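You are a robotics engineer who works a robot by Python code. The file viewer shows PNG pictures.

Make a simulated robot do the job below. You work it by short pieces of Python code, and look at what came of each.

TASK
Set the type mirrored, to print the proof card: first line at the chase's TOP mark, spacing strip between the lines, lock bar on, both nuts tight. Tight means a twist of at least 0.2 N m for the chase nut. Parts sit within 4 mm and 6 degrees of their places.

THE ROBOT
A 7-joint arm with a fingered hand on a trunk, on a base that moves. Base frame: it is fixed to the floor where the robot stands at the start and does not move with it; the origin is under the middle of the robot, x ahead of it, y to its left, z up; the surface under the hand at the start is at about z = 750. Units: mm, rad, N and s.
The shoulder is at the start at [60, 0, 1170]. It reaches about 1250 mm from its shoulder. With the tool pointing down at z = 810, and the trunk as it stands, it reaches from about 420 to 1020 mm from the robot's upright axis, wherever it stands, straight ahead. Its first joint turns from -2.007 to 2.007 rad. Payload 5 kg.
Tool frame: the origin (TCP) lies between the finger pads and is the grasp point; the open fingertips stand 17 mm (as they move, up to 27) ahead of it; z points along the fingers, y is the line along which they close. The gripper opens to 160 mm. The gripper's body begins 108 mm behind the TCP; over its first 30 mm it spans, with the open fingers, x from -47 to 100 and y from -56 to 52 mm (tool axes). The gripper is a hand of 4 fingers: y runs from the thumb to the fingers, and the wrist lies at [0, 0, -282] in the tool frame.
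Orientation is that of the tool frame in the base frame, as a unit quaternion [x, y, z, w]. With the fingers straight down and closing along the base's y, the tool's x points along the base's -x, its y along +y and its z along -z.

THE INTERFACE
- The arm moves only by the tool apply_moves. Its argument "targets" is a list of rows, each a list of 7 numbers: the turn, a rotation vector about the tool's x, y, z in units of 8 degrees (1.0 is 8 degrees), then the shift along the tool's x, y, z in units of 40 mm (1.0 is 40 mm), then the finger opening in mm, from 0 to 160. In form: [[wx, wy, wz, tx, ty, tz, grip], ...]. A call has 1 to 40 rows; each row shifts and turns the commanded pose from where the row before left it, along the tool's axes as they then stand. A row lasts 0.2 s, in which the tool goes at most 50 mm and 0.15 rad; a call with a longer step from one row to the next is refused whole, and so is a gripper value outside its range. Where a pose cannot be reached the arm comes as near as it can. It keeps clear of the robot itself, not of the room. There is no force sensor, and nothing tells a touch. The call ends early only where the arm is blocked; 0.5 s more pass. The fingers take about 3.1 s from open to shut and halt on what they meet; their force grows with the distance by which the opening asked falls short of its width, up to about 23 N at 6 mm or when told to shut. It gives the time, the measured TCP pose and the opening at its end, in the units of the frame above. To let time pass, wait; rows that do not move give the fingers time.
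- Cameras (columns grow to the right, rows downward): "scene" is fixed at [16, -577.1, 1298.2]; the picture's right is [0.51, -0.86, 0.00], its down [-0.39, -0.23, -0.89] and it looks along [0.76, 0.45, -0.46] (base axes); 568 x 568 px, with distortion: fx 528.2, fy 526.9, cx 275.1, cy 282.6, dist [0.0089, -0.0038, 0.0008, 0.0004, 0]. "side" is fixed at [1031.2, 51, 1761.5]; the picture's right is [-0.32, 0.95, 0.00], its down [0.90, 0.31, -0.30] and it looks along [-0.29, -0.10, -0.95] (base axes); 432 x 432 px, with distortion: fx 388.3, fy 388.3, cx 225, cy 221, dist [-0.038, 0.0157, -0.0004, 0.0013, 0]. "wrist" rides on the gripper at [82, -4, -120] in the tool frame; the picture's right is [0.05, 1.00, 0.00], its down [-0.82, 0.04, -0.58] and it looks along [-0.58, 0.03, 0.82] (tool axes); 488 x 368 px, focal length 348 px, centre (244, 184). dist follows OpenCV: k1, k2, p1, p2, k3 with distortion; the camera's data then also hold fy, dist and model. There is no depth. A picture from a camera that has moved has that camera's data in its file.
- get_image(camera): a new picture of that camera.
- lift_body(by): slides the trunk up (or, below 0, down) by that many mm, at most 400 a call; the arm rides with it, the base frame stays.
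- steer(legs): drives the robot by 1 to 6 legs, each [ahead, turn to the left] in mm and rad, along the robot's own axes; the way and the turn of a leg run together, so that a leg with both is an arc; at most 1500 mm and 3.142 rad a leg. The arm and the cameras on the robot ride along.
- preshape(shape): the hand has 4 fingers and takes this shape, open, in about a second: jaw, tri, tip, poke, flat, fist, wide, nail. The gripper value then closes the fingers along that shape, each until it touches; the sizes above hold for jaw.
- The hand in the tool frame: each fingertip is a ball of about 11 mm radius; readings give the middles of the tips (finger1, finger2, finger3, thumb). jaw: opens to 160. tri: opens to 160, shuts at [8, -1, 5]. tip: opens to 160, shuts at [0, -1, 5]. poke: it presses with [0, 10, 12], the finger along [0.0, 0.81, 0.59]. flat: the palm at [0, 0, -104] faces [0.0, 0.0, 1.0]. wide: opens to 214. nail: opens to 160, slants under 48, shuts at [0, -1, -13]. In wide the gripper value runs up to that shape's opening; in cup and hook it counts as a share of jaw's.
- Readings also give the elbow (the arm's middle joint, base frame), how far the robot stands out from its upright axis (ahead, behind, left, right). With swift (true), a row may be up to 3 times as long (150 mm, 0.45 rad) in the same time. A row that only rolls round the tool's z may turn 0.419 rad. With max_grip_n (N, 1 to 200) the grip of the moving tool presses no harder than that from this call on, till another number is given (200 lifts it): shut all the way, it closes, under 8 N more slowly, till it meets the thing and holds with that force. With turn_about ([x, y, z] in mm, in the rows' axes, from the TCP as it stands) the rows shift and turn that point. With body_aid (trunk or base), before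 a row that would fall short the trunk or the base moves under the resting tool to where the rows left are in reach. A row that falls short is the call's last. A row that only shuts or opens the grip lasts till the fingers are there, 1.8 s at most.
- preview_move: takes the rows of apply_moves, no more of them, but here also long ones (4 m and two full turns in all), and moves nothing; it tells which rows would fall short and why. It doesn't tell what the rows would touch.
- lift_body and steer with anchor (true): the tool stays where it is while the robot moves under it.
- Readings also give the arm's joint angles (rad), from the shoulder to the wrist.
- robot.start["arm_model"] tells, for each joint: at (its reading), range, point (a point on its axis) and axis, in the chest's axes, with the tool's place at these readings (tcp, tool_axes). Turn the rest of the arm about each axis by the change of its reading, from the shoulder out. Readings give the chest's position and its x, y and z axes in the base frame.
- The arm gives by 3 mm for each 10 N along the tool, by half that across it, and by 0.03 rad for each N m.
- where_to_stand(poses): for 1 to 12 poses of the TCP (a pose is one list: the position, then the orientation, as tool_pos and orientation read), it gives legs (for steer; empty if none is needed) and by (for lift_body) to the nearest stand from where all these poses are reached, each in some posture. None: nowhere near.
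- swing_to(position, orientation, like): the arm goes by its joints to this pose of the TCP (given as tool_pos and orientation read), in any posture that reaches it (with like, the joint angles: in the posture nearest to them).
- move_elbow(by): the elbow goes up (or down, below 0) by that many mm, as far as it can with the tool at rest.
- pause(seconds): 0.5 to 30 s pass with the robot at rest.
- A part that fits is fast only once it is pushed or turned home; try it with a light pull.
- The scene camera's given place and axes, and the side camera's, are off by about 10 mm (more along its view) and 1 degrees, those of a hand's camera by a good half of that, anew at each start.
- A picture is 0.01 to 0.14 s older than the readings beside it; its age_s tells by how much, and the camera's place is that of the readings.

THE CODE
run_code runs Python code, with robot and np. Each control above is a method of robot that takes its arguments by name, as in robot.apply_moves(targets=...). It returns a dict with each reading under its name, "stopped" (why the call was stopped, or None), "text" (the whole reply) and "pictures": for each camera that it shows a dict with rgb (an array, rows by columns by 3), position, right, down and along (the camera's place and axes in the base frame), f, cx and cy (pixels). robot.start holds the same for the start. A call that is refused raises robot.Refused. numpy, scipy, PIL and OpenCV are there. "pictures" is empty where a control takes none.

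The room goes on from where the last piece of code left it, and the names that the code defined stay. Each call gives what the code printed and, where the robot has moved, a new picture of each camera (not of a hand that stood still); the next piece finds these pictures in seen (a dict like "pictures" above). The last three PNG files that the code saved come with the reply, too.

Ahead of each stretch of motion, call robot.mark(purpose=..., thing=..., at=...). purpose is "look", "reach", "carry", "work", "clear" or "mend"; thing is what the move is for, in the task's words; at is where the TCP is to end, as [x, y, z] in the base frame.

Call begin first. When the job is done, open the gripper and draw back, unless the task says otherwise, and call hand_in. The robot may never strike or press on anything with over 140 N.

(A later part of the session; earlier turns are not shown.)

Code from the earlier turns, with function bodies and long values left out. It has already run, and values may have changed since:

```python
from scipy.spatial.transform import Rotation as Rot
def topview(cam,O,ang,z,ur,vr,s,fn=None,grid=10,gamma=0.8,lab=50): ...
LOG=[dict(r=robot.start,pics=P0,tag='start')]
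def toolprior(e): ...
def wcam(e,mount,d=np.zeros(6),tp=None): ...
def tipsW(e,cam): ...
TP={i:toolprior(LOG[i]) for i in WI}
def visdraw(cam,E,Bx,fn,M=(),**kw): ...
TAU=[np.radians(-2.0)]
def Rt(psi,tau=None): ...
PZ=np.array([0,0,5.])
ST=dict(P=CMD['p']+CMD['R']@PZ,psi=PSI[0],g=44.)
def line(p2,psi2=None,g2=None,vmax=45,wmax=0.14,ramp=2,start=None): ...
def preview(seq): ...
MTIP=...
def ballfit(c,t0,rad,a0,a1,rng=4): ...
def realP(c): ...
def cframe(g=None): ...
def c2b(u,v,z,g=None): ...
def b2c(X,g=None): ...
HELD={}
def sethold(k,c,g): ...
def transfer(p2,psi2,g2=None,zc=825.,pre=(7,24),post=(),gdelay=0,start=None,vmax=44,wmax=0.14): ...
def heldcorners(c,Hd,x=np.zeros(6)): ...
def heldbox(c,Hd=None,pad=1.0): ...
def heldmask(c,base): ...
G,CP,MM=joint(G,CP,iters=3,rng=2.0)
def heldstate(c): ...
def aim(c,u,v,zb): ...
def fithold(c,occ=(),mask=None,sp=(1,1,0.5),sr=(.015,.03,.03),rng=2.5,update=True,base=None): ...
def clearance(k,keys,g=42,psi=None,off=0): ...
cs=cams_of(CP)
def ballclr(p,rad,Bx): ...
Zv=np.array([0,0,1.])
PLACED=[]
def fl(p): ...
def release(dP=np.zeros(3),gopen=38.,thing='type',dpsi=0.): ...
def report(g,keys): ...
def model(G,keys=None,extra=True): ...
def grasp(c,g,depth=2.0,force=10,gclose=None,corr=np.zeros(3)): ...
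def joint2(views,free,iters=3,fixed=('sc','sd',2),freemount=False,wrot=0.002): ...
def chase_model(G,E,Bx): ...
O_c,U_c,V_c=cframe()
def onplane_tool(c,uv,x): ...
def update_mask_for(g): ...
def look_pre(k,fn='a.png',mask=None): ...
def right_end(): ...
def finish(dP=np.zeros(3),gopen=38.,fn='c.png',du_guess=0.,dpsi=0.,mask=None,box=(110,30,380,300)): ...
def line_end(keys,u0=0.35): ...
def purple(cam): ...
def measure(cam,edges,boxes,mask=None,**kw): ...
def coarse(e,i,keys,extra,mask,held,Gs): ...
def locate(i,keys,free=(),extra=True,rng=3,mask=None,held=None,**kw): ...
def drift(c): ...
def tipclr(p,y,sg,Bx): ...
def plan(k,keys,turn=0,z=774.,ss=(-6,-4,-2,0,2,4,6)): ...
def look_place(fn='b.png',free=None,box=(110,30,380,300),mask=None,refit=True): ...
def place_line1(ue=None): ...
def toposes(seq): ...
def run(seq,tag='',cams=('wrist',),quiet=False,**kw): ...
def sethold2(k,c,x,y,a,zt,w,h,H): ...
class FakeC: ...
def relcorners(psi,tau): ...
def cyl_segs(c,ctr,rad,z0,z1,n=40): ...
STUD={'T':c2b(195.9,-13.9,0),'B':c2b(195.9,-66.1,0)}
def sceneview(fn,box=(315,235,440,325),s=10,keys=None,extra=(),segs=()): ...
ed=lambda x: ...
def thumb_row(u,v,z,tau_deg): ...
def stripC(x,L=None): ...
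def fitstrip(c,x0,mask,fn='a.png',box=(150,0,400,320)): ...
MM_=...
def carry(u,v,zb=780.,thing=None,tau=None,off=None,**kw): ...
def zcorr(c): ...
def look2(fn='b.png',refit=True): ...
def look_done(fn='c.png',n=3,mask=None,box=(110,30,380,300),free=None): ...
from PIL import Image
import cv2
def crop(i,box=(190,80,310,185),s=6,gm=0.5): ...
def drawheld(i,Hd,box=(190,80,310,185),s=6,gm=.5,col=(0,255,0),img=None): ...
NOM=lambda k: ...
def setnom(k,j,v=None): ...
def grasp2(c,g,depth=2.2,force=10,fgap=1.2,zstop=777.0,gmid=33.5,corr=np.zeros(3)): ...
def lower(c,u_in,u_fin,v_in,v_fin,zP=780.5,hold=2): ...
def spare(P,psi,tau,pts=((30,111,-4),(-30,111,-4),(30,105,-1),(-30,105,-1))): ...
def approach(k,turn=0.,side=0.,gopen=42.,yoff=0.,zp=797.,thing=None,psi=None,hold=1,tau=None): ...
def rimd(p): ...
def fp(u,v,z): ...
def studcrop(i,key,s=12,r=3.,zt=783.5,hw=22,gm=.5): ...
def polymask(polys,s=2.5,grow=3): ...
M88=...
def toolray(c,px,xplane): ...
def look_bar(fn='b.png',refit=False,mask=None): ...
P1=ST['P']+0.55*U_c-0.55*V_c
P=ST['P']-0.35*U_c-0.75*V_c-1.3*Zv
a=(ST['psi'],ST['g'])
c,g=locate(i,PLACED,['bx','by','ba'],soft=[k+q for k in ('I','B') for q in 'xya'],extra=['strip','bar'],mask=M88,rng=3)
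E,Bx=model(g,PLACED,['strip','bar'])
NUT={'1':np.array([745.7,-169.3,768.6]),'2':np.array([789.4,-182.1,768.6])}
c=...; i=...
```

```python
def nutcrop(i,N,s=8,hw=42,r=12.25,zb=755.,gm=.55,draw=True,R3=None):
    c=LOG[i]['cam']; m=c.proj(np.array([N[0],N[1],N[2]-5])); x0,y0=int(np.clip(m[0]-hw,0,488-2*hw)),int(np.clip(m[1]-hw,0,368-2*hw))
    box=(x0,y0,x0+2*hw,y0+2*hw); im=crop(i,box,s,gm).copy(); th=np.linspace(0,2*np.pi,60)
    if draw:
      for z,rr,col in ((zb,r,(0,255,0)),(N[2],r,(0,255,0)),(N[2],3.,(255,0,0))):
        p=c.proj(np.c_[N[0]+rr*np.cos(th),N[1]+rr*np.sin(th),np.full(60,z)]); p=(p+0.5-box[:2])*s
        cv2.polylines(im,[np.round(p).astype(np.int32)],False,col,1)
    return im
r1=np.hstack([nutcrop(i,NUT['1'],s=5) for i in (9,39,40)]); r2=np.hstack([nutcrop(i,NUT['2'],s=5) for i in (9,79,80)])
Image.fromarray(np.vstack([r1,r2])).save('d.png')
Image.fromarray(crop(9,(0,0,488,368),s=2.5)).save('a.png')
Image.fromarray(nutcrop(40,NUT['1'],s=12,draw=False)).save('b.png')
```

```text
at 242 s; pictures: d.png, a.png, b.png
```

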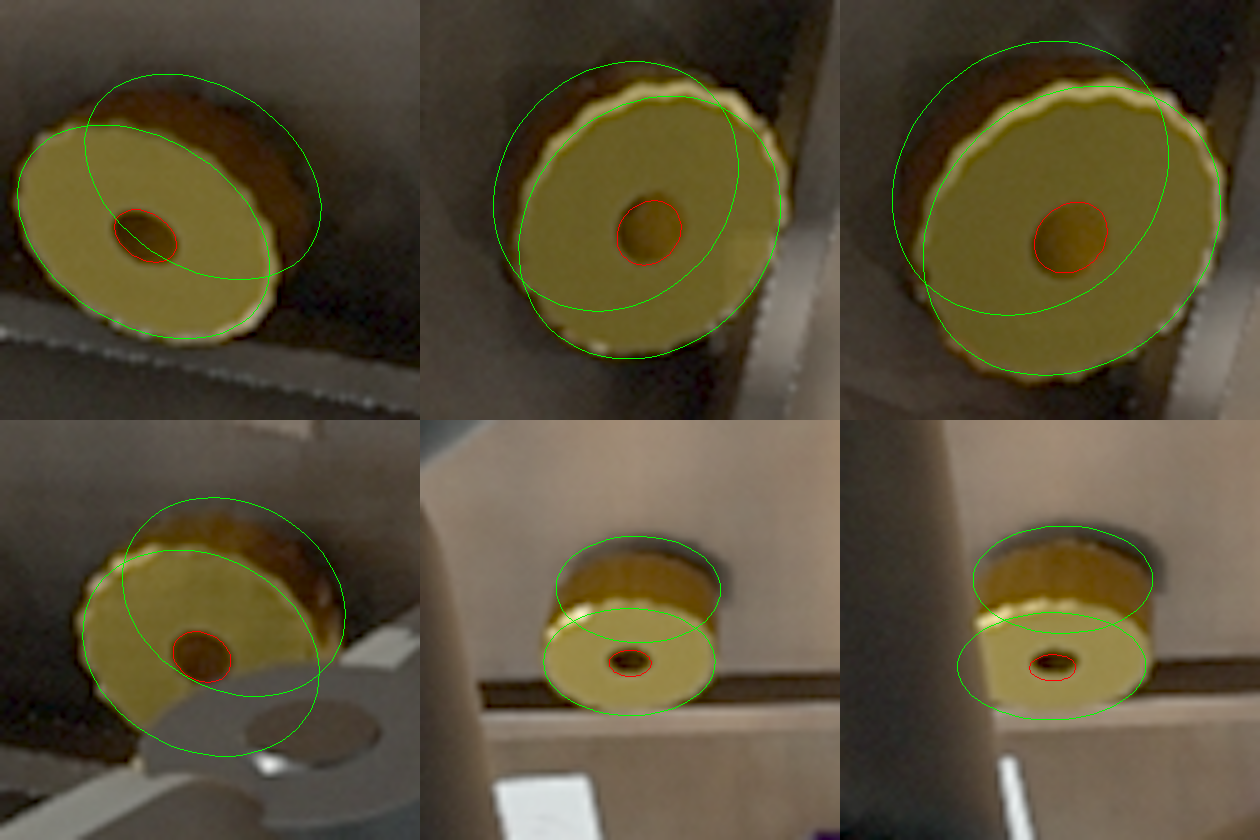

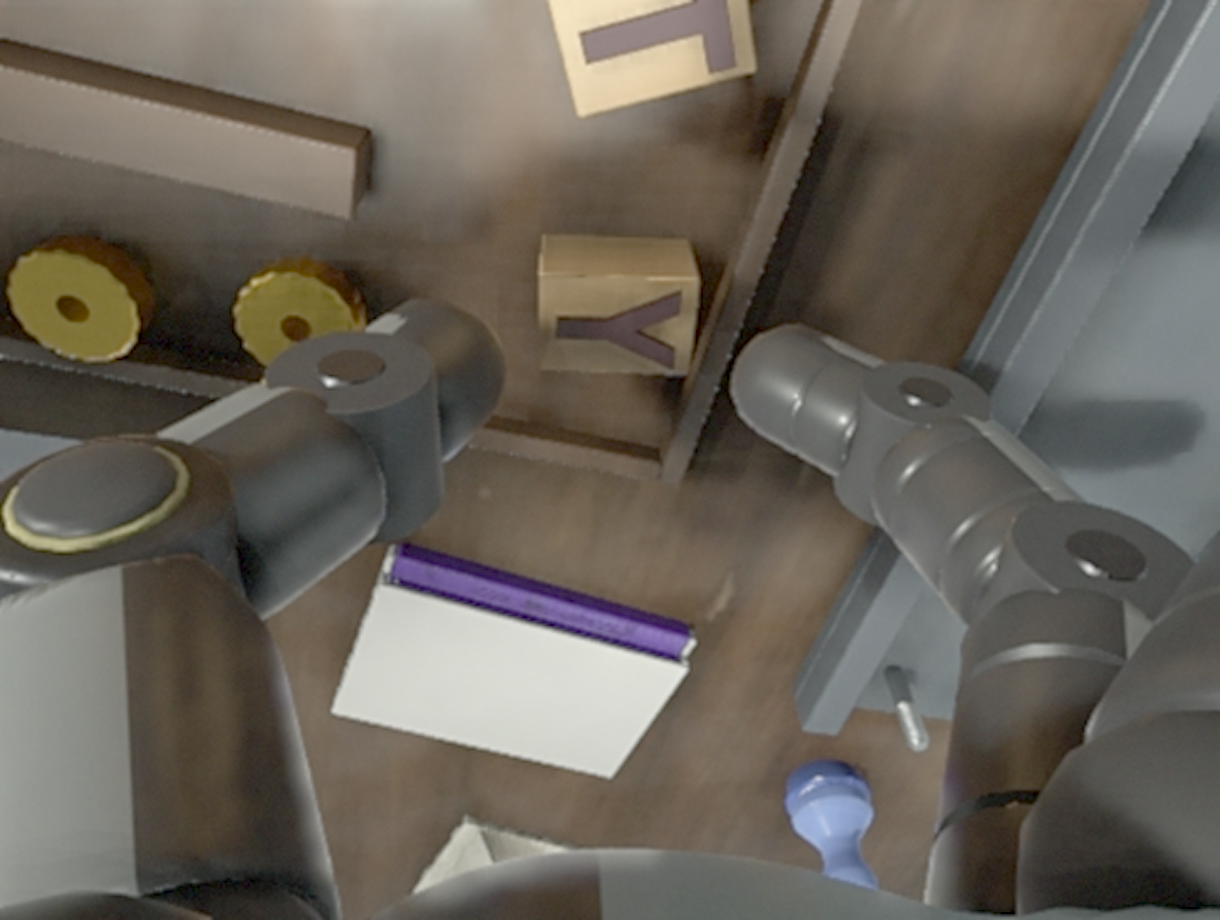

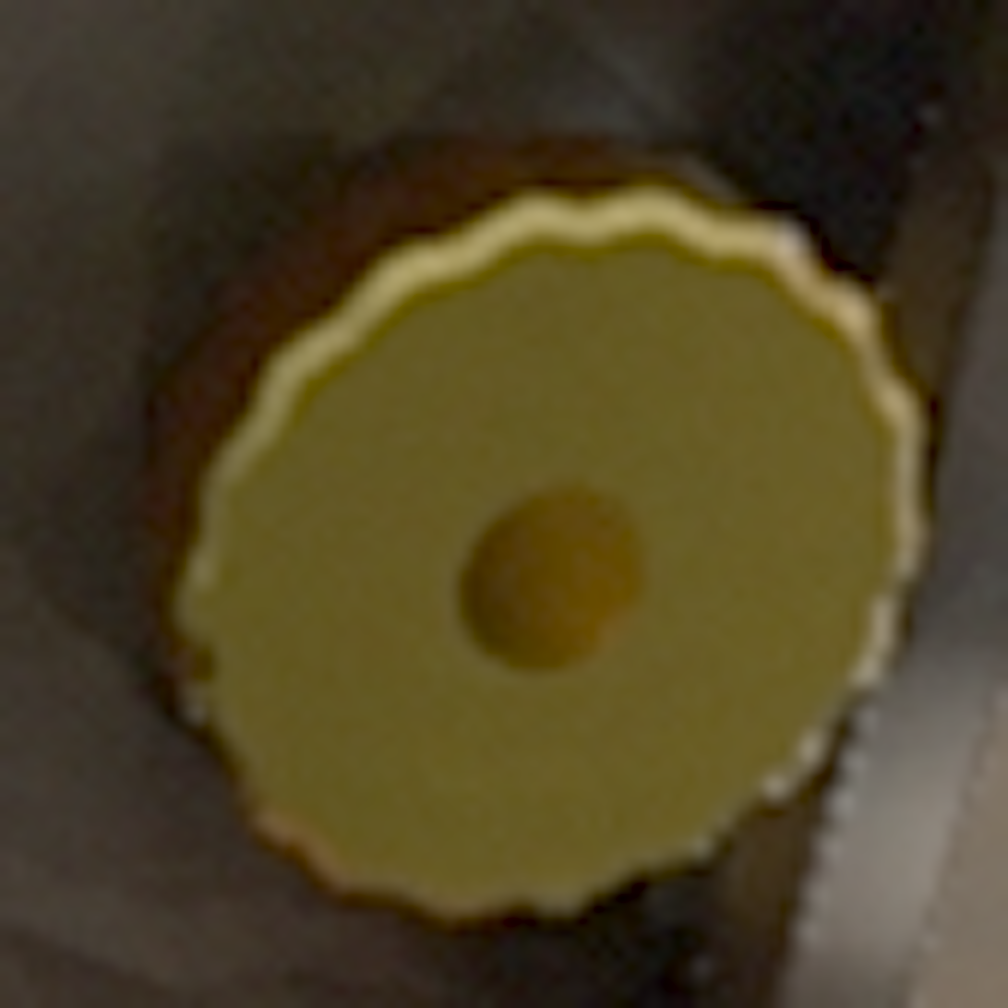

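```python
from scipy.optimize import least_squares
def tri(obs):
    def f(X): return np.concatenate([LOG[i]['cam'].proj(X)-np.array(p) if isinstance(i,int) else cs[i].proj(X)-np.array(p) for i,p in obs])
    o=least_squares(f,np.array([880,-380,790.])); return o.x,np.round(o.fun,1)
# stamp top centre (emblem)
S,res=tri([(96,(202,267)),(92,(207,243)),(88,(238,292)),(86,(234,274)),(89,(272,289)),(82,(239,312)),(76,(235,313)),(71,(234,331))]); print('stamp top',b2c(S),res)
im=[topview(LOG[i]['cam'],(767,-176),np.radians(-23.8),761.5,(-60,60),(-40,35),5,grid=10,gamma=0.5,lab=20) for i in (9,79,39,80)]
Image.fromarray(np.vstack([np.hstack(im[:2]),np.hstack(im[2:])])).save('d.png')
ex=np.array([np.cos(np.radians(-23.8)),np.sin(np.radians(-23.8))]); ey=np.array([-ex[1],ex[0]])
for k,N in NUT.items(): d=N[:2]-[767,-176]; print(k,d@ex,d@ey)
print(cs.keys())
Image.fromarray(cv2.resize((255*(seen['scene']['rgb'][230:480,300:568]/255.)**.6).astype(np.uint8),None,fx=4,fy=4,interpolation=cv2.INTER_CUBIC)).save('a.png')
Image.fromarray(cv2.resize((255*(seen['side']['rgb'][100:340,0:200]/255.)**.7).astype(np.uint8),None,fx=4,fy=4,interpolation=cv2.INTER_CUBIC)).save('b.png')
```

```text
stamp top [265.04 -61.35 793.01] [-1.4  0.9  0.3  1.  -0.3 -0.4  0.5 -0.3 -0.4 -1.1  0.6  0.   1.  -1.  -0.   0.7]
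1 -22.192394410762233 -2.4652850377120745
2 22.95672286758563 3.4581606644096032
dict_keys(['sc', 'sd', 0, 2, 3, 4, 6])
at 242 s; pictures: d.png, a.png, b.png
```

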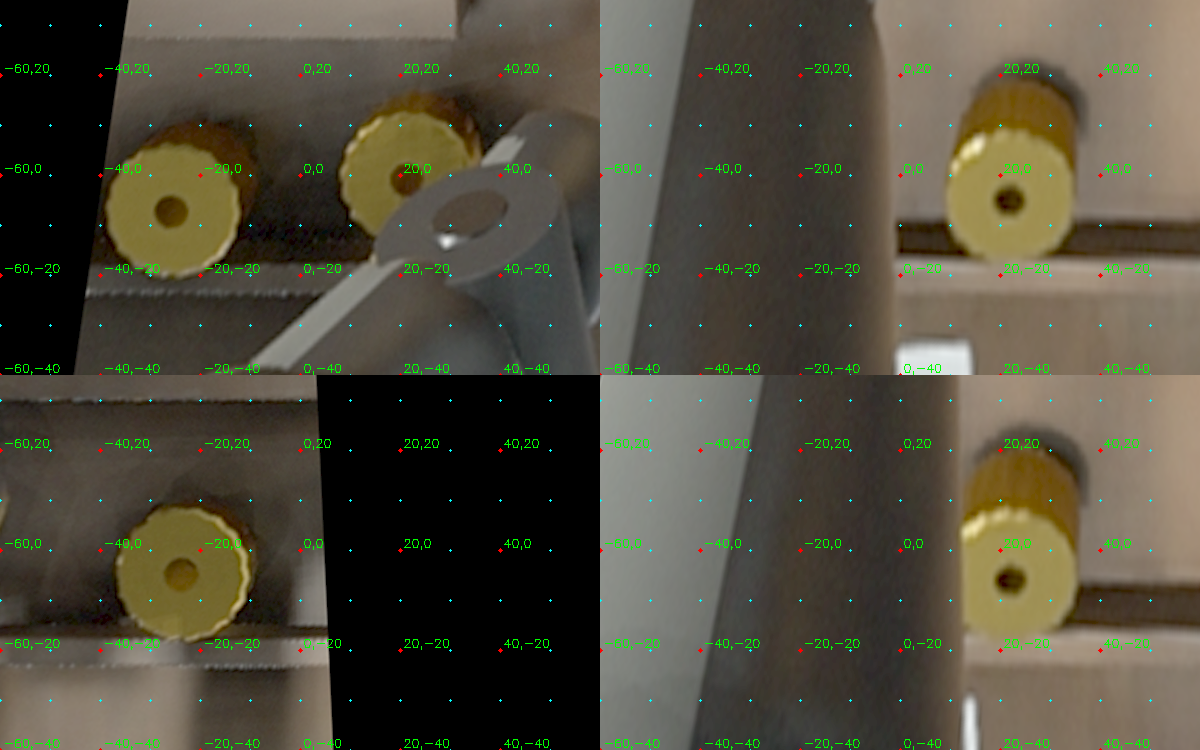

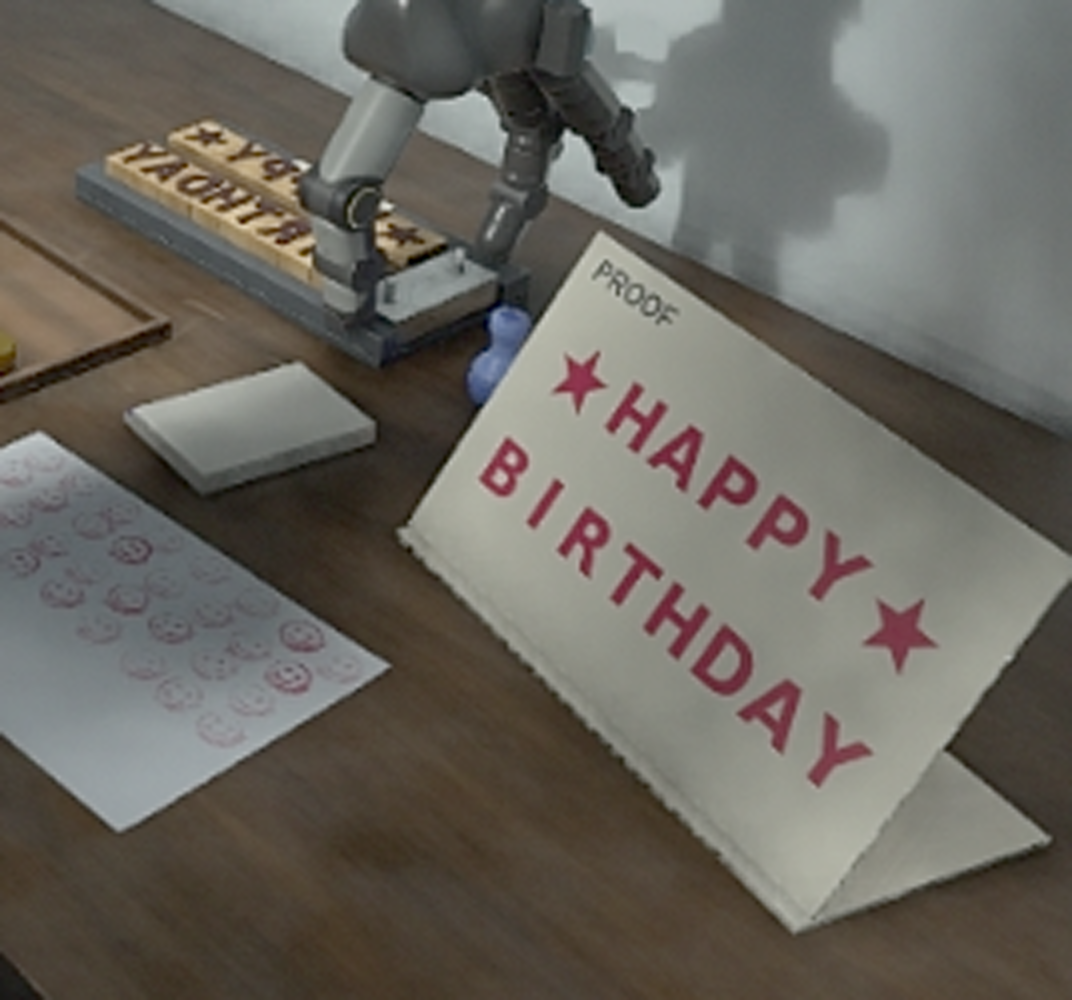

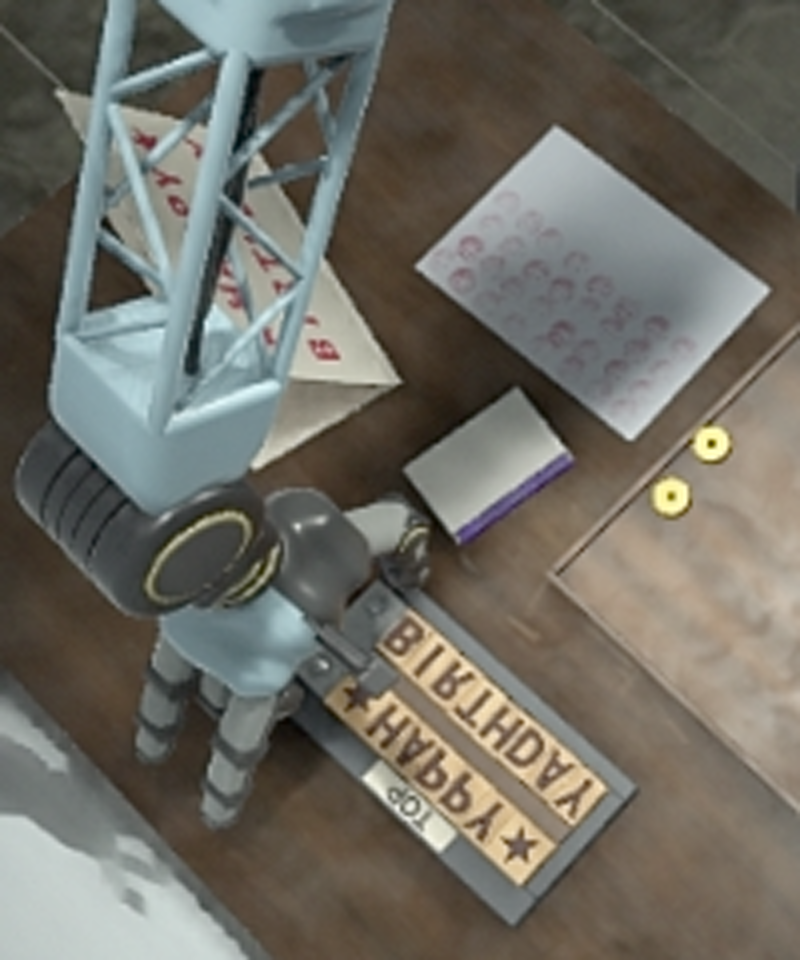

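```python
def fk_card():
    X=tri([('sc',(449.5,288.)),('sd',(57,196))]); return b2c(X[0]),X[1]
print('card top corner',fk_card())
psi=np.radians(-50.); N=NUT['2']; OFF=np.array([0.,0.,2.0])
robot.mark(purpose='reach',thing='first nut',at=fl(np.r_[N[:2],776]))
seq=transfer(np.r_[N[:2],793.]-OFF,psi,31.,zc=822,pre=(9,26)); n=len(seq); t0=ST['tau']; tau=np.radians(-3)
seq=[(a,b,c_,t0+(tau-t0)*np.clip((j-1)/(n-3),0,1)) for j,(a,b,c_) in enumerate(seq)]; seq+=[seq[-1]]*2
pv=preview(seq); print(pv,len(seq),[round(s[2]) for s in seq])
if pv.startswith('every'):
    r=run(seq,'pre nut2'); TAU[0]=tau; print(r['fingertips'],r['joint angles'])
    Image.fromarray(crop(-1,(0,0,488,368),s=2.5)).save('a.png')
```

```text
card top corner (array([ 326.69, -103.39,  879.19]), array([-1.4,  0.4, -2. , -0.1]))
every row is in reach
fingertips at the last pose, as now bent (base frame): [[891.0, -257.0, 818.0], [823.0, -222.0, 794.0], [845.0, -295.0, 819.0], [754.0, -140.0, 791.0]] 12 [86, 86, 84, 78, 68, 58, 49, 39, 33, 31, 31, 31]
pre nut2 t 245.2 pos [ 789.1 -182.2  798.5] err [-0.13 -0.3   2.51] rot [-0.11 -0.17  0.03] g 28.8 tips [-0.1, 22.6, 5.4] [0.0, -27.3, 3.4] q7 0.447
[[30.1, 120.1, -10.9], [-0.1, 22.6, 5.4], [-30.4, 122.5, -13.0], [0.0, -27.3, 3.4]] [-0.042, 0.763, -0.122, 2.061, 0.194, 0.283, 0.447]
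at 245 s; pictures: scene, wrist, side, a.png
```

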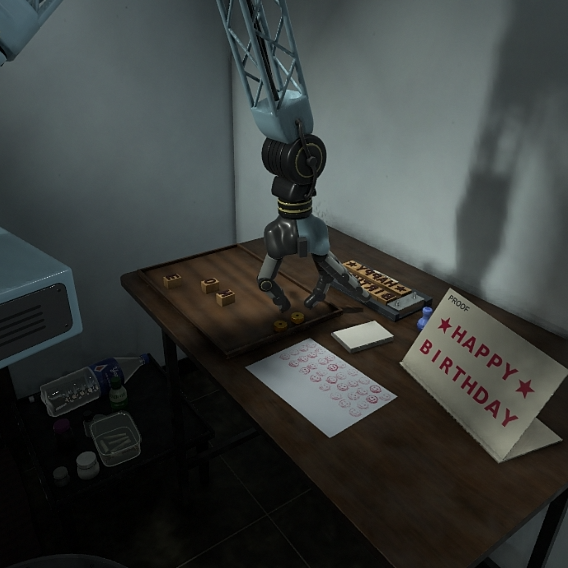

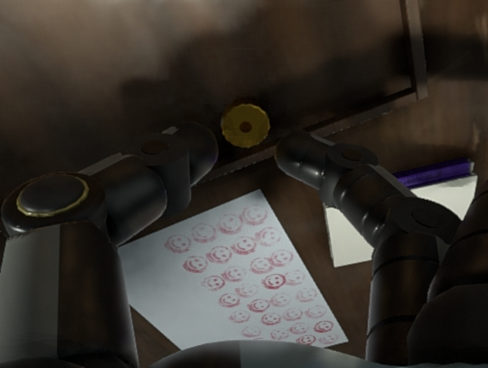

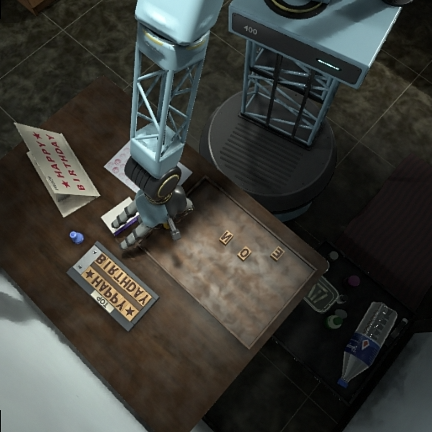

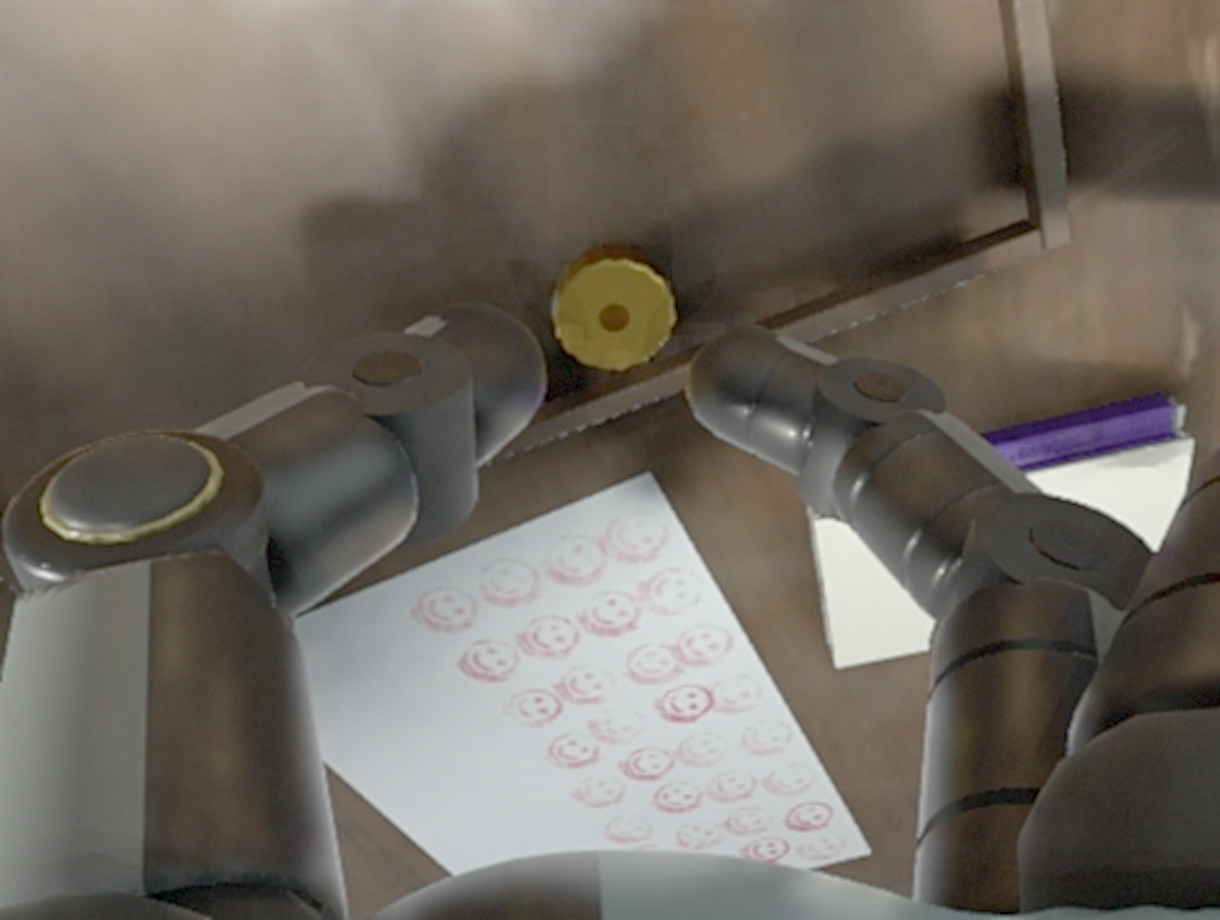

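```python
from scipy.ndimage import map_coordinates, gaussian_filter
def priorcam(i,d=np.zeros(6),off=None):
    e=LOG[i]; p,R=toolprior(e); pc,Rc,_=e['cmd']; off=OFF if off is None else off
    TP[i]=(0.7*p+0.3*(pc+off),Rot.from_matrix([R,Rc]).mean(weights=[.7,.3]).as_matrix())
    e['d']=np.array(d,float); e['cam']=wcam(e,CP['mount'],e['d'],TP[i]); return e['cam']
RN=[12.75]
def nutfit(c,N0,freez=False,mask=None,ax=None,rng=1.8,fn=None,freer=False,s=9,i=-1,quiet=False):
    rgb=c.rgb.astype(float); Y=gaussian_filter(np.sqrt(np.clip(rgb[...,0]*.4+rgb[...,1]*.9-rgb[...,2]*.9,0,None)+4),0.5)
    ax=np.eye(3) if ax is None else ax; N=np.array(N0,float); R=RN[0]; rh=3.0
    th=np.linspace(0,2*np.pi,120,endpoint=False); D=np.c_[np.cos(th),np.sin(th),0*th]@ax.T; zz=ax[:,2]
    for it in range(4):
        obs=[]
        for kind,(rr,dz,sg,stp) in enumerate(((R,-1.0,-1,1),(rh,0.,1,3))):
            w=rng if it==0 else 0.9; w=min(w,1.5) if kind else w; ts=np.arange(-w,w+.01,0.1)
            for j in range(0,120,stp):
                X=N+zz*dz+D[j]*(rr+ts)[:,None]; p=c.proj(X); pm=p[len(ts)//2]
                if not(2<pm[0]<485 and 2<pm[1]<365) or (mask is not None and mask[int(round(pm[1])),int(round(pm[0]))]): continue
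                v=map_coordinates(Y,[p[:,1],p[:,0]],order=3,mode='nearest',prefilter=False); gd=np.gradient(v)*sg; k=int(np.argmax(gd))
                if 0<k<len(ts)-1 and gd[k]>0.03: obs.append((kind,p[k],gd[k]))
        K=np.array([o[0] for o in obs]); Pp=np.array([o[1] for o in obs]); rays=c.ray(Pp)
        def f(x):
            n=np.array([x[0],x[1],x[2] if freez else N0[2]]); o=n-np.outer(K==0,zz); t=((o-c.C)@zz)/(rays@zz); X=c.C+rays*t[:,None]
            return np.r_[(np.linalg.norm(X-o,axis=1)-np.where(K==0,x[3] if freer else RN[0],x[4]))/0.25,(x[2]-N0[2])/5,(x[3]-RN[0])/3,(x[4]-3)/.5]
        o=least_squares(f,np.r_[N,R,rh],loss='soft_l1'); N=np.array([o.x[0],o.x[1],o.x[2] if freez else N0[2]]); R=o.x[3] if freer else RN[0]; rh=o.x[4]
    hc=least_squares(lambda x:np.linalg.norm((c.C+rays*(((N-c.C)@zz)/(rays@zz))[:,None])[K==1][:,:2]-x[:2],axis=1)-x[2],np.r_[N[:2],3.],loss='soft_l1',f_scale=.2).x if (K==1).sum()>10 else np.r_[N[:2],0]
    if not quiet: print('nut',np.round(N,2),'R %.2f rh %.2f'%(R,rh),'n',(K==0).sum(),(K==1).sum(),'hole-only offset',np.round(hc[:2]-N[:2],2))
    if fn:
        m=c.proj(N); box=(int(m[0])-50,int(m[1])-50,int(m[0])+50,int(m[1])+50); box=tuple(int(z) for z in np.array(box)+[max(0,-box[0]),max(0,-box[1])]*2)
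        a=c.rgb[box[1]:box[3],box[0]:box[2]].astype(np.float32)/255; im=(np.clip(cv2.resize(a,None,fx=s,fy=s,interpolation=cv2.INTER_CUBIC),0,1)**.55*255).astype(np.uint8)
        for rr,dz in ((R,-1),(rh,0),(R,-9.5)):
            p=(c.proj(N+zz*dz+D*rr)+0.5-box[:2])*s; cv2.polylines(im,[np.round(p).astype(np.int32)],True,(0,255,0) if dz>-5 else (0,160,255),1)
        for p in Pp: cv2.circle(im,tuple(int(round(z)) for z in (p+0.5-box[:2])*s),1,(255,0,255),-1)
        Image.fromarray(im).save(fn)
    return N
for i,k in ((9,'1'),(39,'1'),(40,'1'),(79,'2')):
    nutfit(LOG[i]['cam'],NUT[k],freer=True)
c=priorcam(len(LOG)-1,[0,0,0.6,0,0,0]); print(realP(c),realP(c)-ST['P'])
N=nutfit(c,NUT['2'],freer=True,fn='a.png',rng=3)
```

```text
nut [ 745.35 -169.8   768.6 ] R 12.89 rh 3.00 n 120 40 hole-only offset [0.18 0.24]
nut [ 746.02 -169.75  768.6 ] R 12.82 rh 3.20 n 120 40 hole-only offset [0.03 0.11]
nut [ 745.26 -169.35  768.6 ] R 12.80 rh 3.19 n 119 35 hole-only offset [0.08 0.12]
nut [ 789.44 -181.73  768.6 ] R 12.64 rh 2.49 n 116 40 hole-only offset [0.15 0.06]
[ 789.32 -182.59  794.06] [-0.08 -0.49  3.06]
nut [ 789.21 -182.93  768.6 ] R 12.92 rh 3.11 n 116 40 hole-only offset [0.07 0.07]
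at 245 s; pictures: a.png
```

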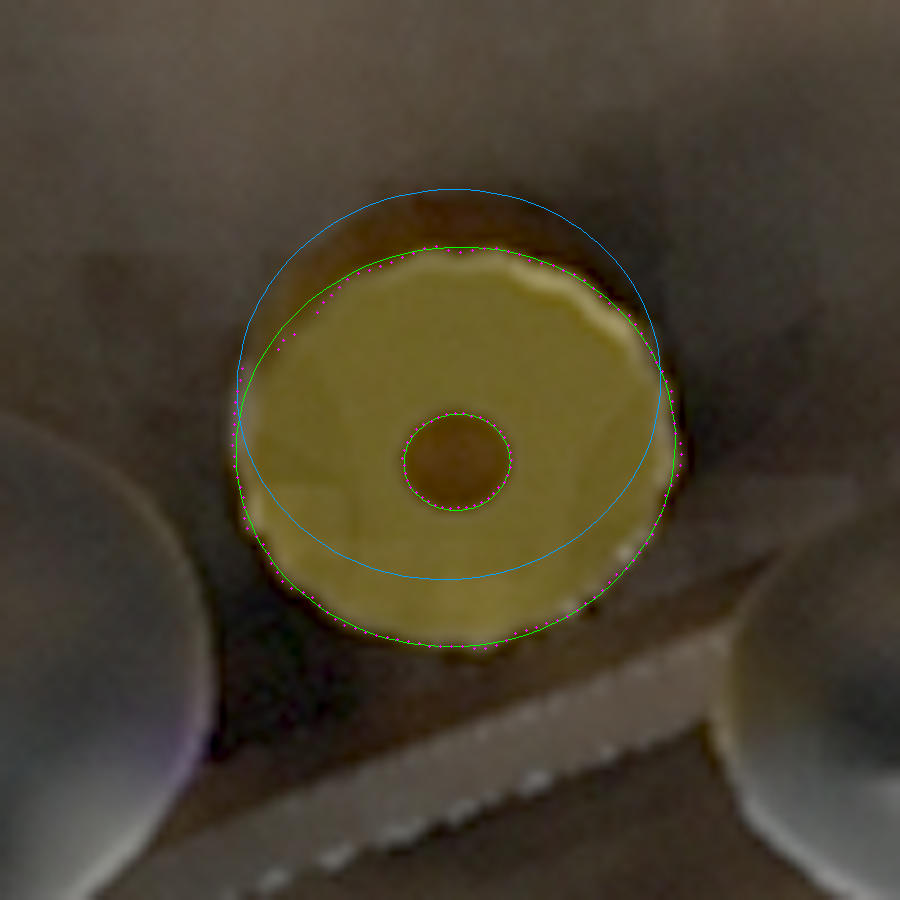

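```python
RN[0]=12.84
c=priorcam(len(LOG)-1,[0,0,0.0,0,0,0]); N=nutfit(c,NUT['2']); off=realP(c)-ST['P']; print(off)
psi=ST['psi']; y=np.array([np.cos(psi),np.sin(psi),0]); tau=np.radians(-1.5)
tgt=np.r_[N[:2],769.5]+1.0*y-off; dz=ST['P'][2]-tgt[2]
seq=[(tgt+Zv*dz*f,psi,34.,t) for f,t in zip((0.85,0.6,0.3,0.08,0,0),np.radians([-2.5,-2,-1.5,-1.5,-1.5,-1.5]))]+[(tgt,psi,18.,tau)]
r=run(seq,'grip nut2',max_grip_n=10); TAU[0]=tau; print(r['grip_width'],r['fingertips'])
c=priorcam(len(LOG)-1); print(realP(c),realP(c)-ST['P']); N=nutfit(c,np.r_[N[:2]+y[:2]*0.5,768.6],freer=True,fn='a.png',mask=MM_)
```

```text
nut [ 789.41 -182.73  768.6 ] R 12.84 rh 3.09 n 117 40 hole-only offset [0.06 0.09]
[-0.08 -0.49  2.46]
grip nut2 t 248.0 pos [ 790.1 -183.1  773.8] err [ 0.06 -0.19  1.76] rot [ 0.01  0.06 -0.01] g 19.9 tips [-0.4, 19.0, 6.1] [0.5, -21.9, 3.7] q7 0.435
19.9 [[30.0, 111.3, -3.2], [-0.4, 19.0, 6.1], [-29.9, 110.7, -2.6], [0.5, -21.9, 3.7]]
[ 789.85 -182.96  768.99] [-0.27  0.05  1.94]
nut [ 790.02 -182.6   768.6 ] R 12.83 rh 3.09 n 73 40 hole-only offset [0.14 0.04]
at 248 s; pictures: scene, wrist, side, a.png
```

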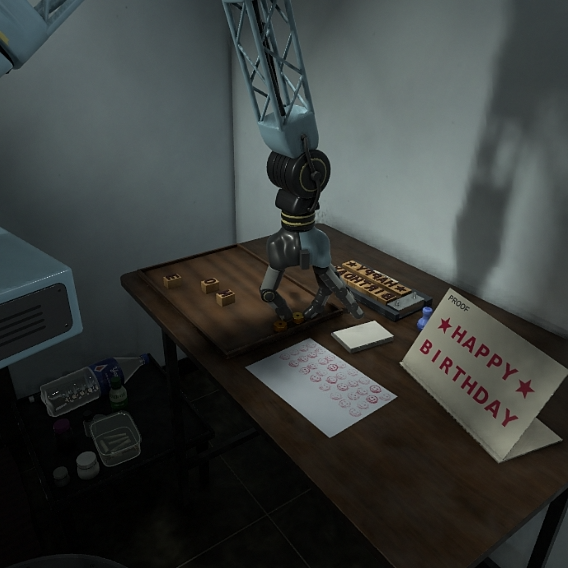

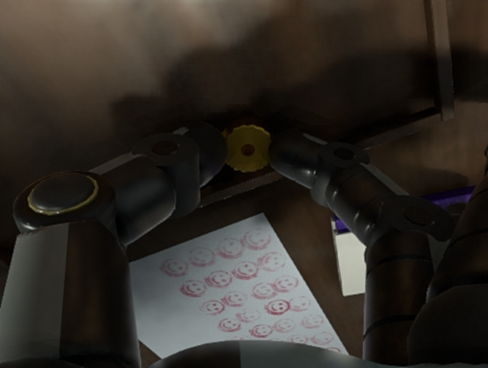

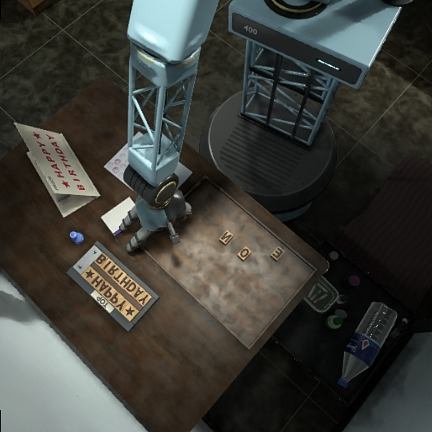

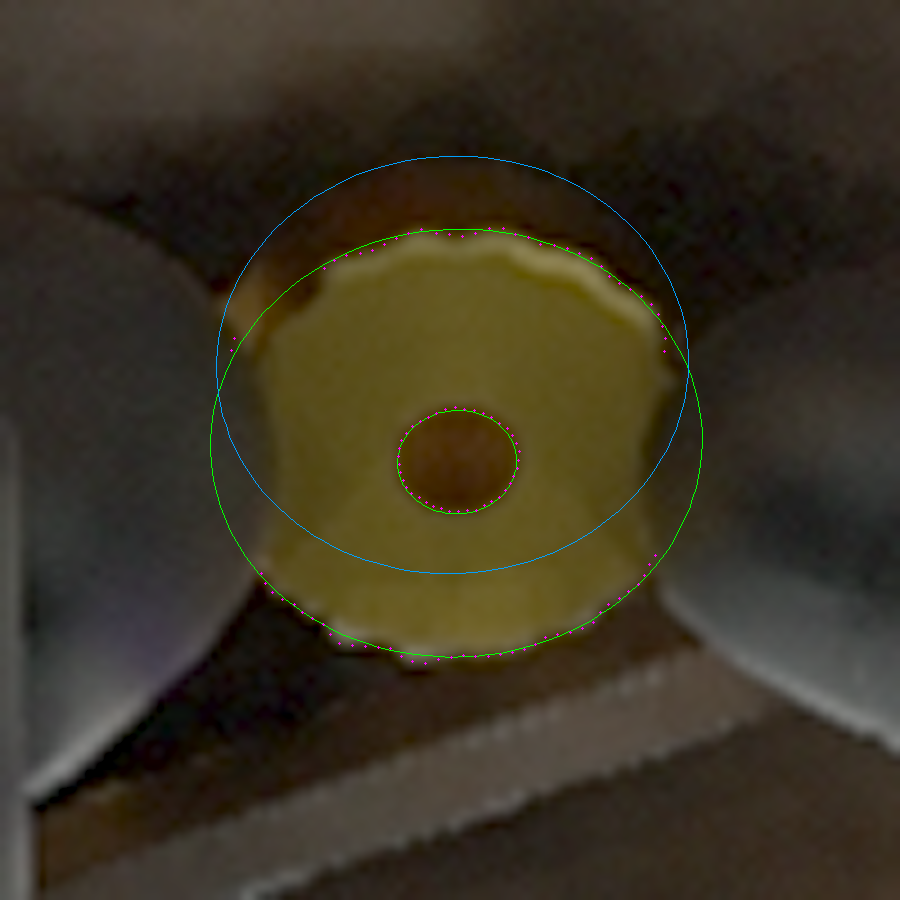

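```python
NH={}
def setnut(c,N):
    p,R=c.tool; NH.update(t=R.T@(N-p),R=R.T.copy()); print('nut top in tool',NH['t'])
setnut(c,N)
def nutP(Nw,psi,tau=None,off=np.zeros(3)):
    R=Rt(psi,ST['tau'] if tau is None else tau); return np.array(Nw)-R@(NH['t']-PZ)-off
PHI=lambda d: G['ca']+np.radians(d)
OFFC=np.array([-0.5,-1.0,1.8]); psi=PHI(200); P=nutP(np.r_[STUD['T'][:2],816.],psi,off=OFFC)
robot.mark(purpose='carry',thing='first nut',at=fl(np.r_[STUD['T'][:2],802]))
seq=transfer(P,psi,zc=832,pre=(6,22)); seq+=[seq[-1]]*1
pv=preview(seq); print(pv,len(seq))
if pv.startswith('every'):
    r=run(seq,'hover nut2'); print(r['grip_width'],r['fingertips'],r['joint angles'])
    Image.fromarray(crop(-1,(0,0,488,368),s=2.5)).save('a.png')
```

```text
nut top in tool [ 0.36 -0.18  5.38]
every row is in reach
fingertips at the last pose, as now bent (base frame): [[945.0, -243.0, 827.0], [972.0, -335.0, 816.0], [1005.0, -246.0, 827.0], [970.0, -376.0, 817.0]] 23
hover nut2 t 253.1 pos [ 970.8 -353.8  821.5] err [-0.19  0.71  1.92] rot [-0.01 -0.09  0.02] g 19.4 tips [0.7, 20.1, 6.0] [0.5, -21.9, 3.7] q7 -1.623
19.4 [[30.1, 95.4, 4.7], [0.7, 20.1, 6.0], [-30.0, 99.3, 3.0], [0.5, -21.9, 3.7]] [0.513, 1.077, 0.487, 1.332, -0.538, 0.871, -1.623]
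at 253 s; pictures: scene, wrist, side, a.png
```

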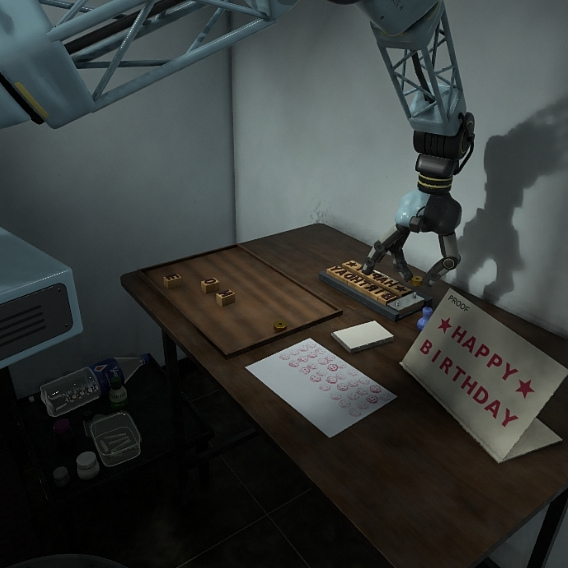

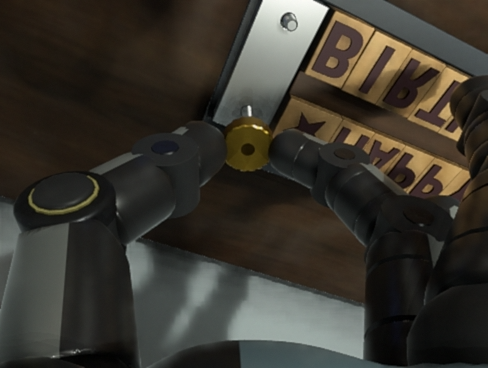

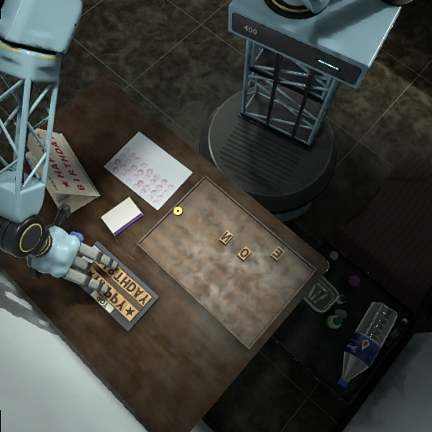

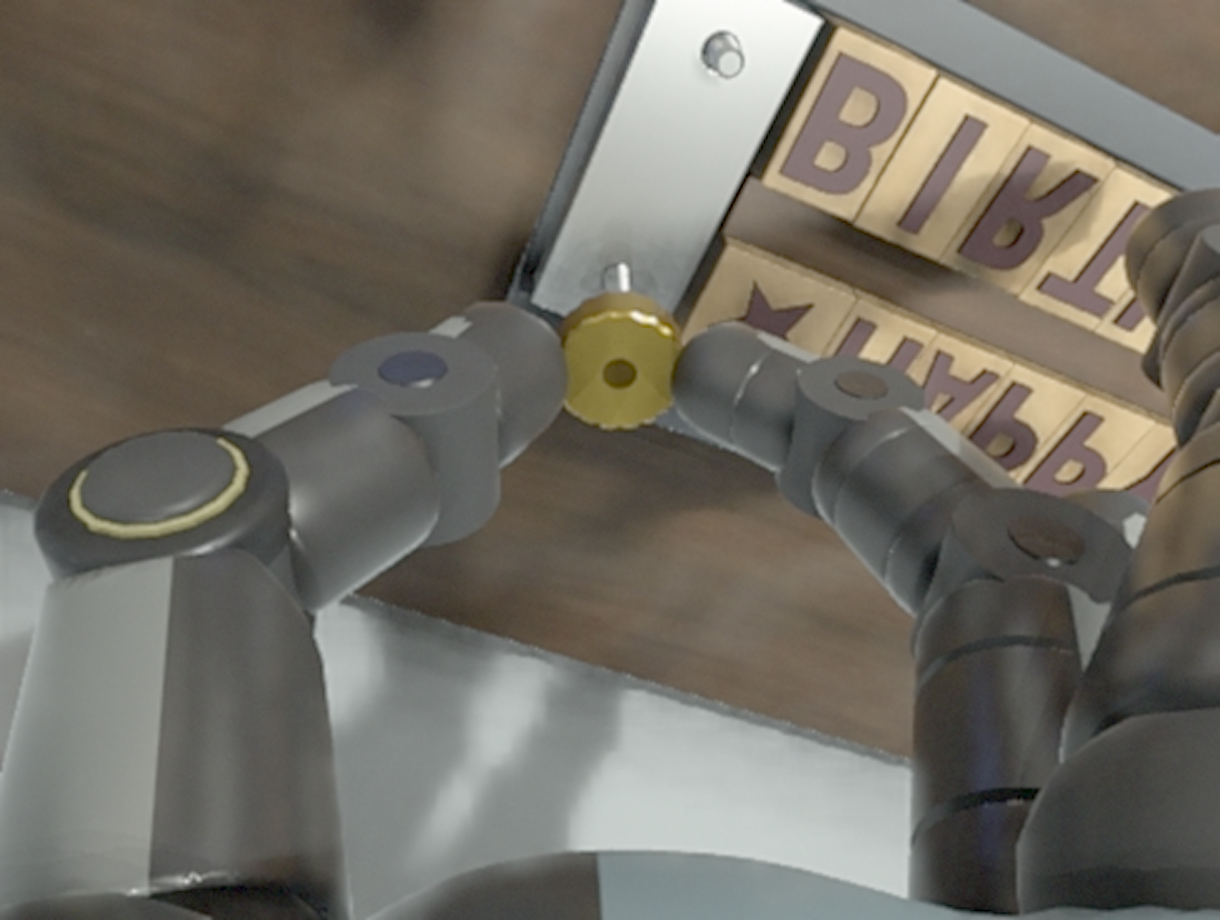

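```python
MN=polymask([[(30,510),(90,445),(225,425),(330,378),(380,335),(480,298),(545,315),(570,375),(550,425),(500,470),(495,525),(420,548),(320,615),(350,920),(0,920),(45,580)],
 [(670,375),(695,330),(740,320),(820,358),(900,370),(925,410),(1015,488),(1150,490),(1172,430),(1140,370),(1125,250),(1180,188),(1220,188),(1220,920),(905,920),(910,610),(815,520),(775,480),(690,425)],
 [(320,920),(450,865),(600,845),(750,855),(960,900),(960,920)]])
def nutmask(c):
    p,R=c.tool; th=np.linspace(0,2*np.pi,40); Rn=R@NH['R']; N=p+R@NH['t']
    pts=np.vstack([c.proj(N+(np.c_[13.5*np.cos(th),13.5*np.sin(th),0*th+dz])@Rn.T) for dz in (0,-11)])
    m=np.zeros((368,488),np.uint8); cv2.fillConvexPoly(m,cv2.convexHull(np.round(pts).astype(np.int32)),1); return cv2.dilate(m,np.ones((5,5),np.uint8))>0
def look_nut(key,fn='b.png',mask=None,held=True,box=(130,0,430,220),extra_mask=None,fitnut=True):
    i=len(LOG)-1; mask=MN if mask is None else mask; c0=priorcam(i,off=OFFC); del LOG[i]['d']; m=mask|nutmask(c0) if held else mask
    if extra_mask is not None: m=m|extra_mask(c0)
    c,g=locate(i,PLACED,[],soft=[k+q for k in ('I','B') for q in 'xya']+['bx','by','ba'],extra=['strip','bar'],mask=m,rng=4)
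    E,Bx=model(g,PLACED,['strip','bar']); visdraw(c,E,Bx,fn,LOG[i]['M'],gamma=0.5,box=box,s=4)
    im=np.ascontiguousarray(np.array(Image.open(fn))[...,:3]); th=np.linspace(0,2*np.pi,40)
    def circ(C,r,col): cv2.polylines(im,[np.round((c.proj(C+np.c_[r*np.cos(th),r*np.sin(th),0*th])+0.5-box[:2])*4).astype(np.int32)],False,col,1)
    for S in STUD.values(): circ(np.r_[S[:2],783.5],2.3,(255,0,0)); circ(np.r_[S[:2],770.8],3.,(255,0,0))
    Image.fromarray(im).save(fn)
    p,R=c.tool; Nw=p+R@NH['t']; S=b2c(STUD[key])
    print('  nut top (model) rel. stud',np.round(b2c(Nw)-[S[0],S[1],0],2),'bar',np.round(b2c(np.array([g['bx'],g['by'],0]))[:2],2),'pinch z %.2f'%realP(c)[2])
    if fitnut:
        N=nutfit(c,Nw,mask=mask,fn='a.png',freer=True); print('  nut fit rel. stud',np.round(b2c(N)-[S[0],S[1],0],2),'in tool',np.round(R.T@(N-p),2))
    return c,g
c,g=look_nut('T')
print('table edge',[np.round(b2c(c.onz(np.array(p)/2.5,751.3)),0) for p in ((345,595),(910,765))])
```

```text
loc 99 n 182 med 0.28 d [-0.33 -1.06  0.88] [-0.23 -0.06  0.09] | P-cmd [-0.77 -1.45  3.17] rot [-0.27 -0.13  0.08]
  nut top (model) rel. stud [  0.52  -0.08 817.37] bar [195.46 -39.19] pinch z 817.76
nut [ 969.66 -355.94  817.37] R 12.68 rh 3.11 n 68 40 hole-only offset [-0.19 -0.02]
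  nut fit rel. stud [  0.55  -0.29 817.37] in tool [ 0.56 -0.13  5.38]
table edge [array([230., 133., 751.]), array([  1., 141., 751.])]
at 253 s; pictures: b.png, a.png
```

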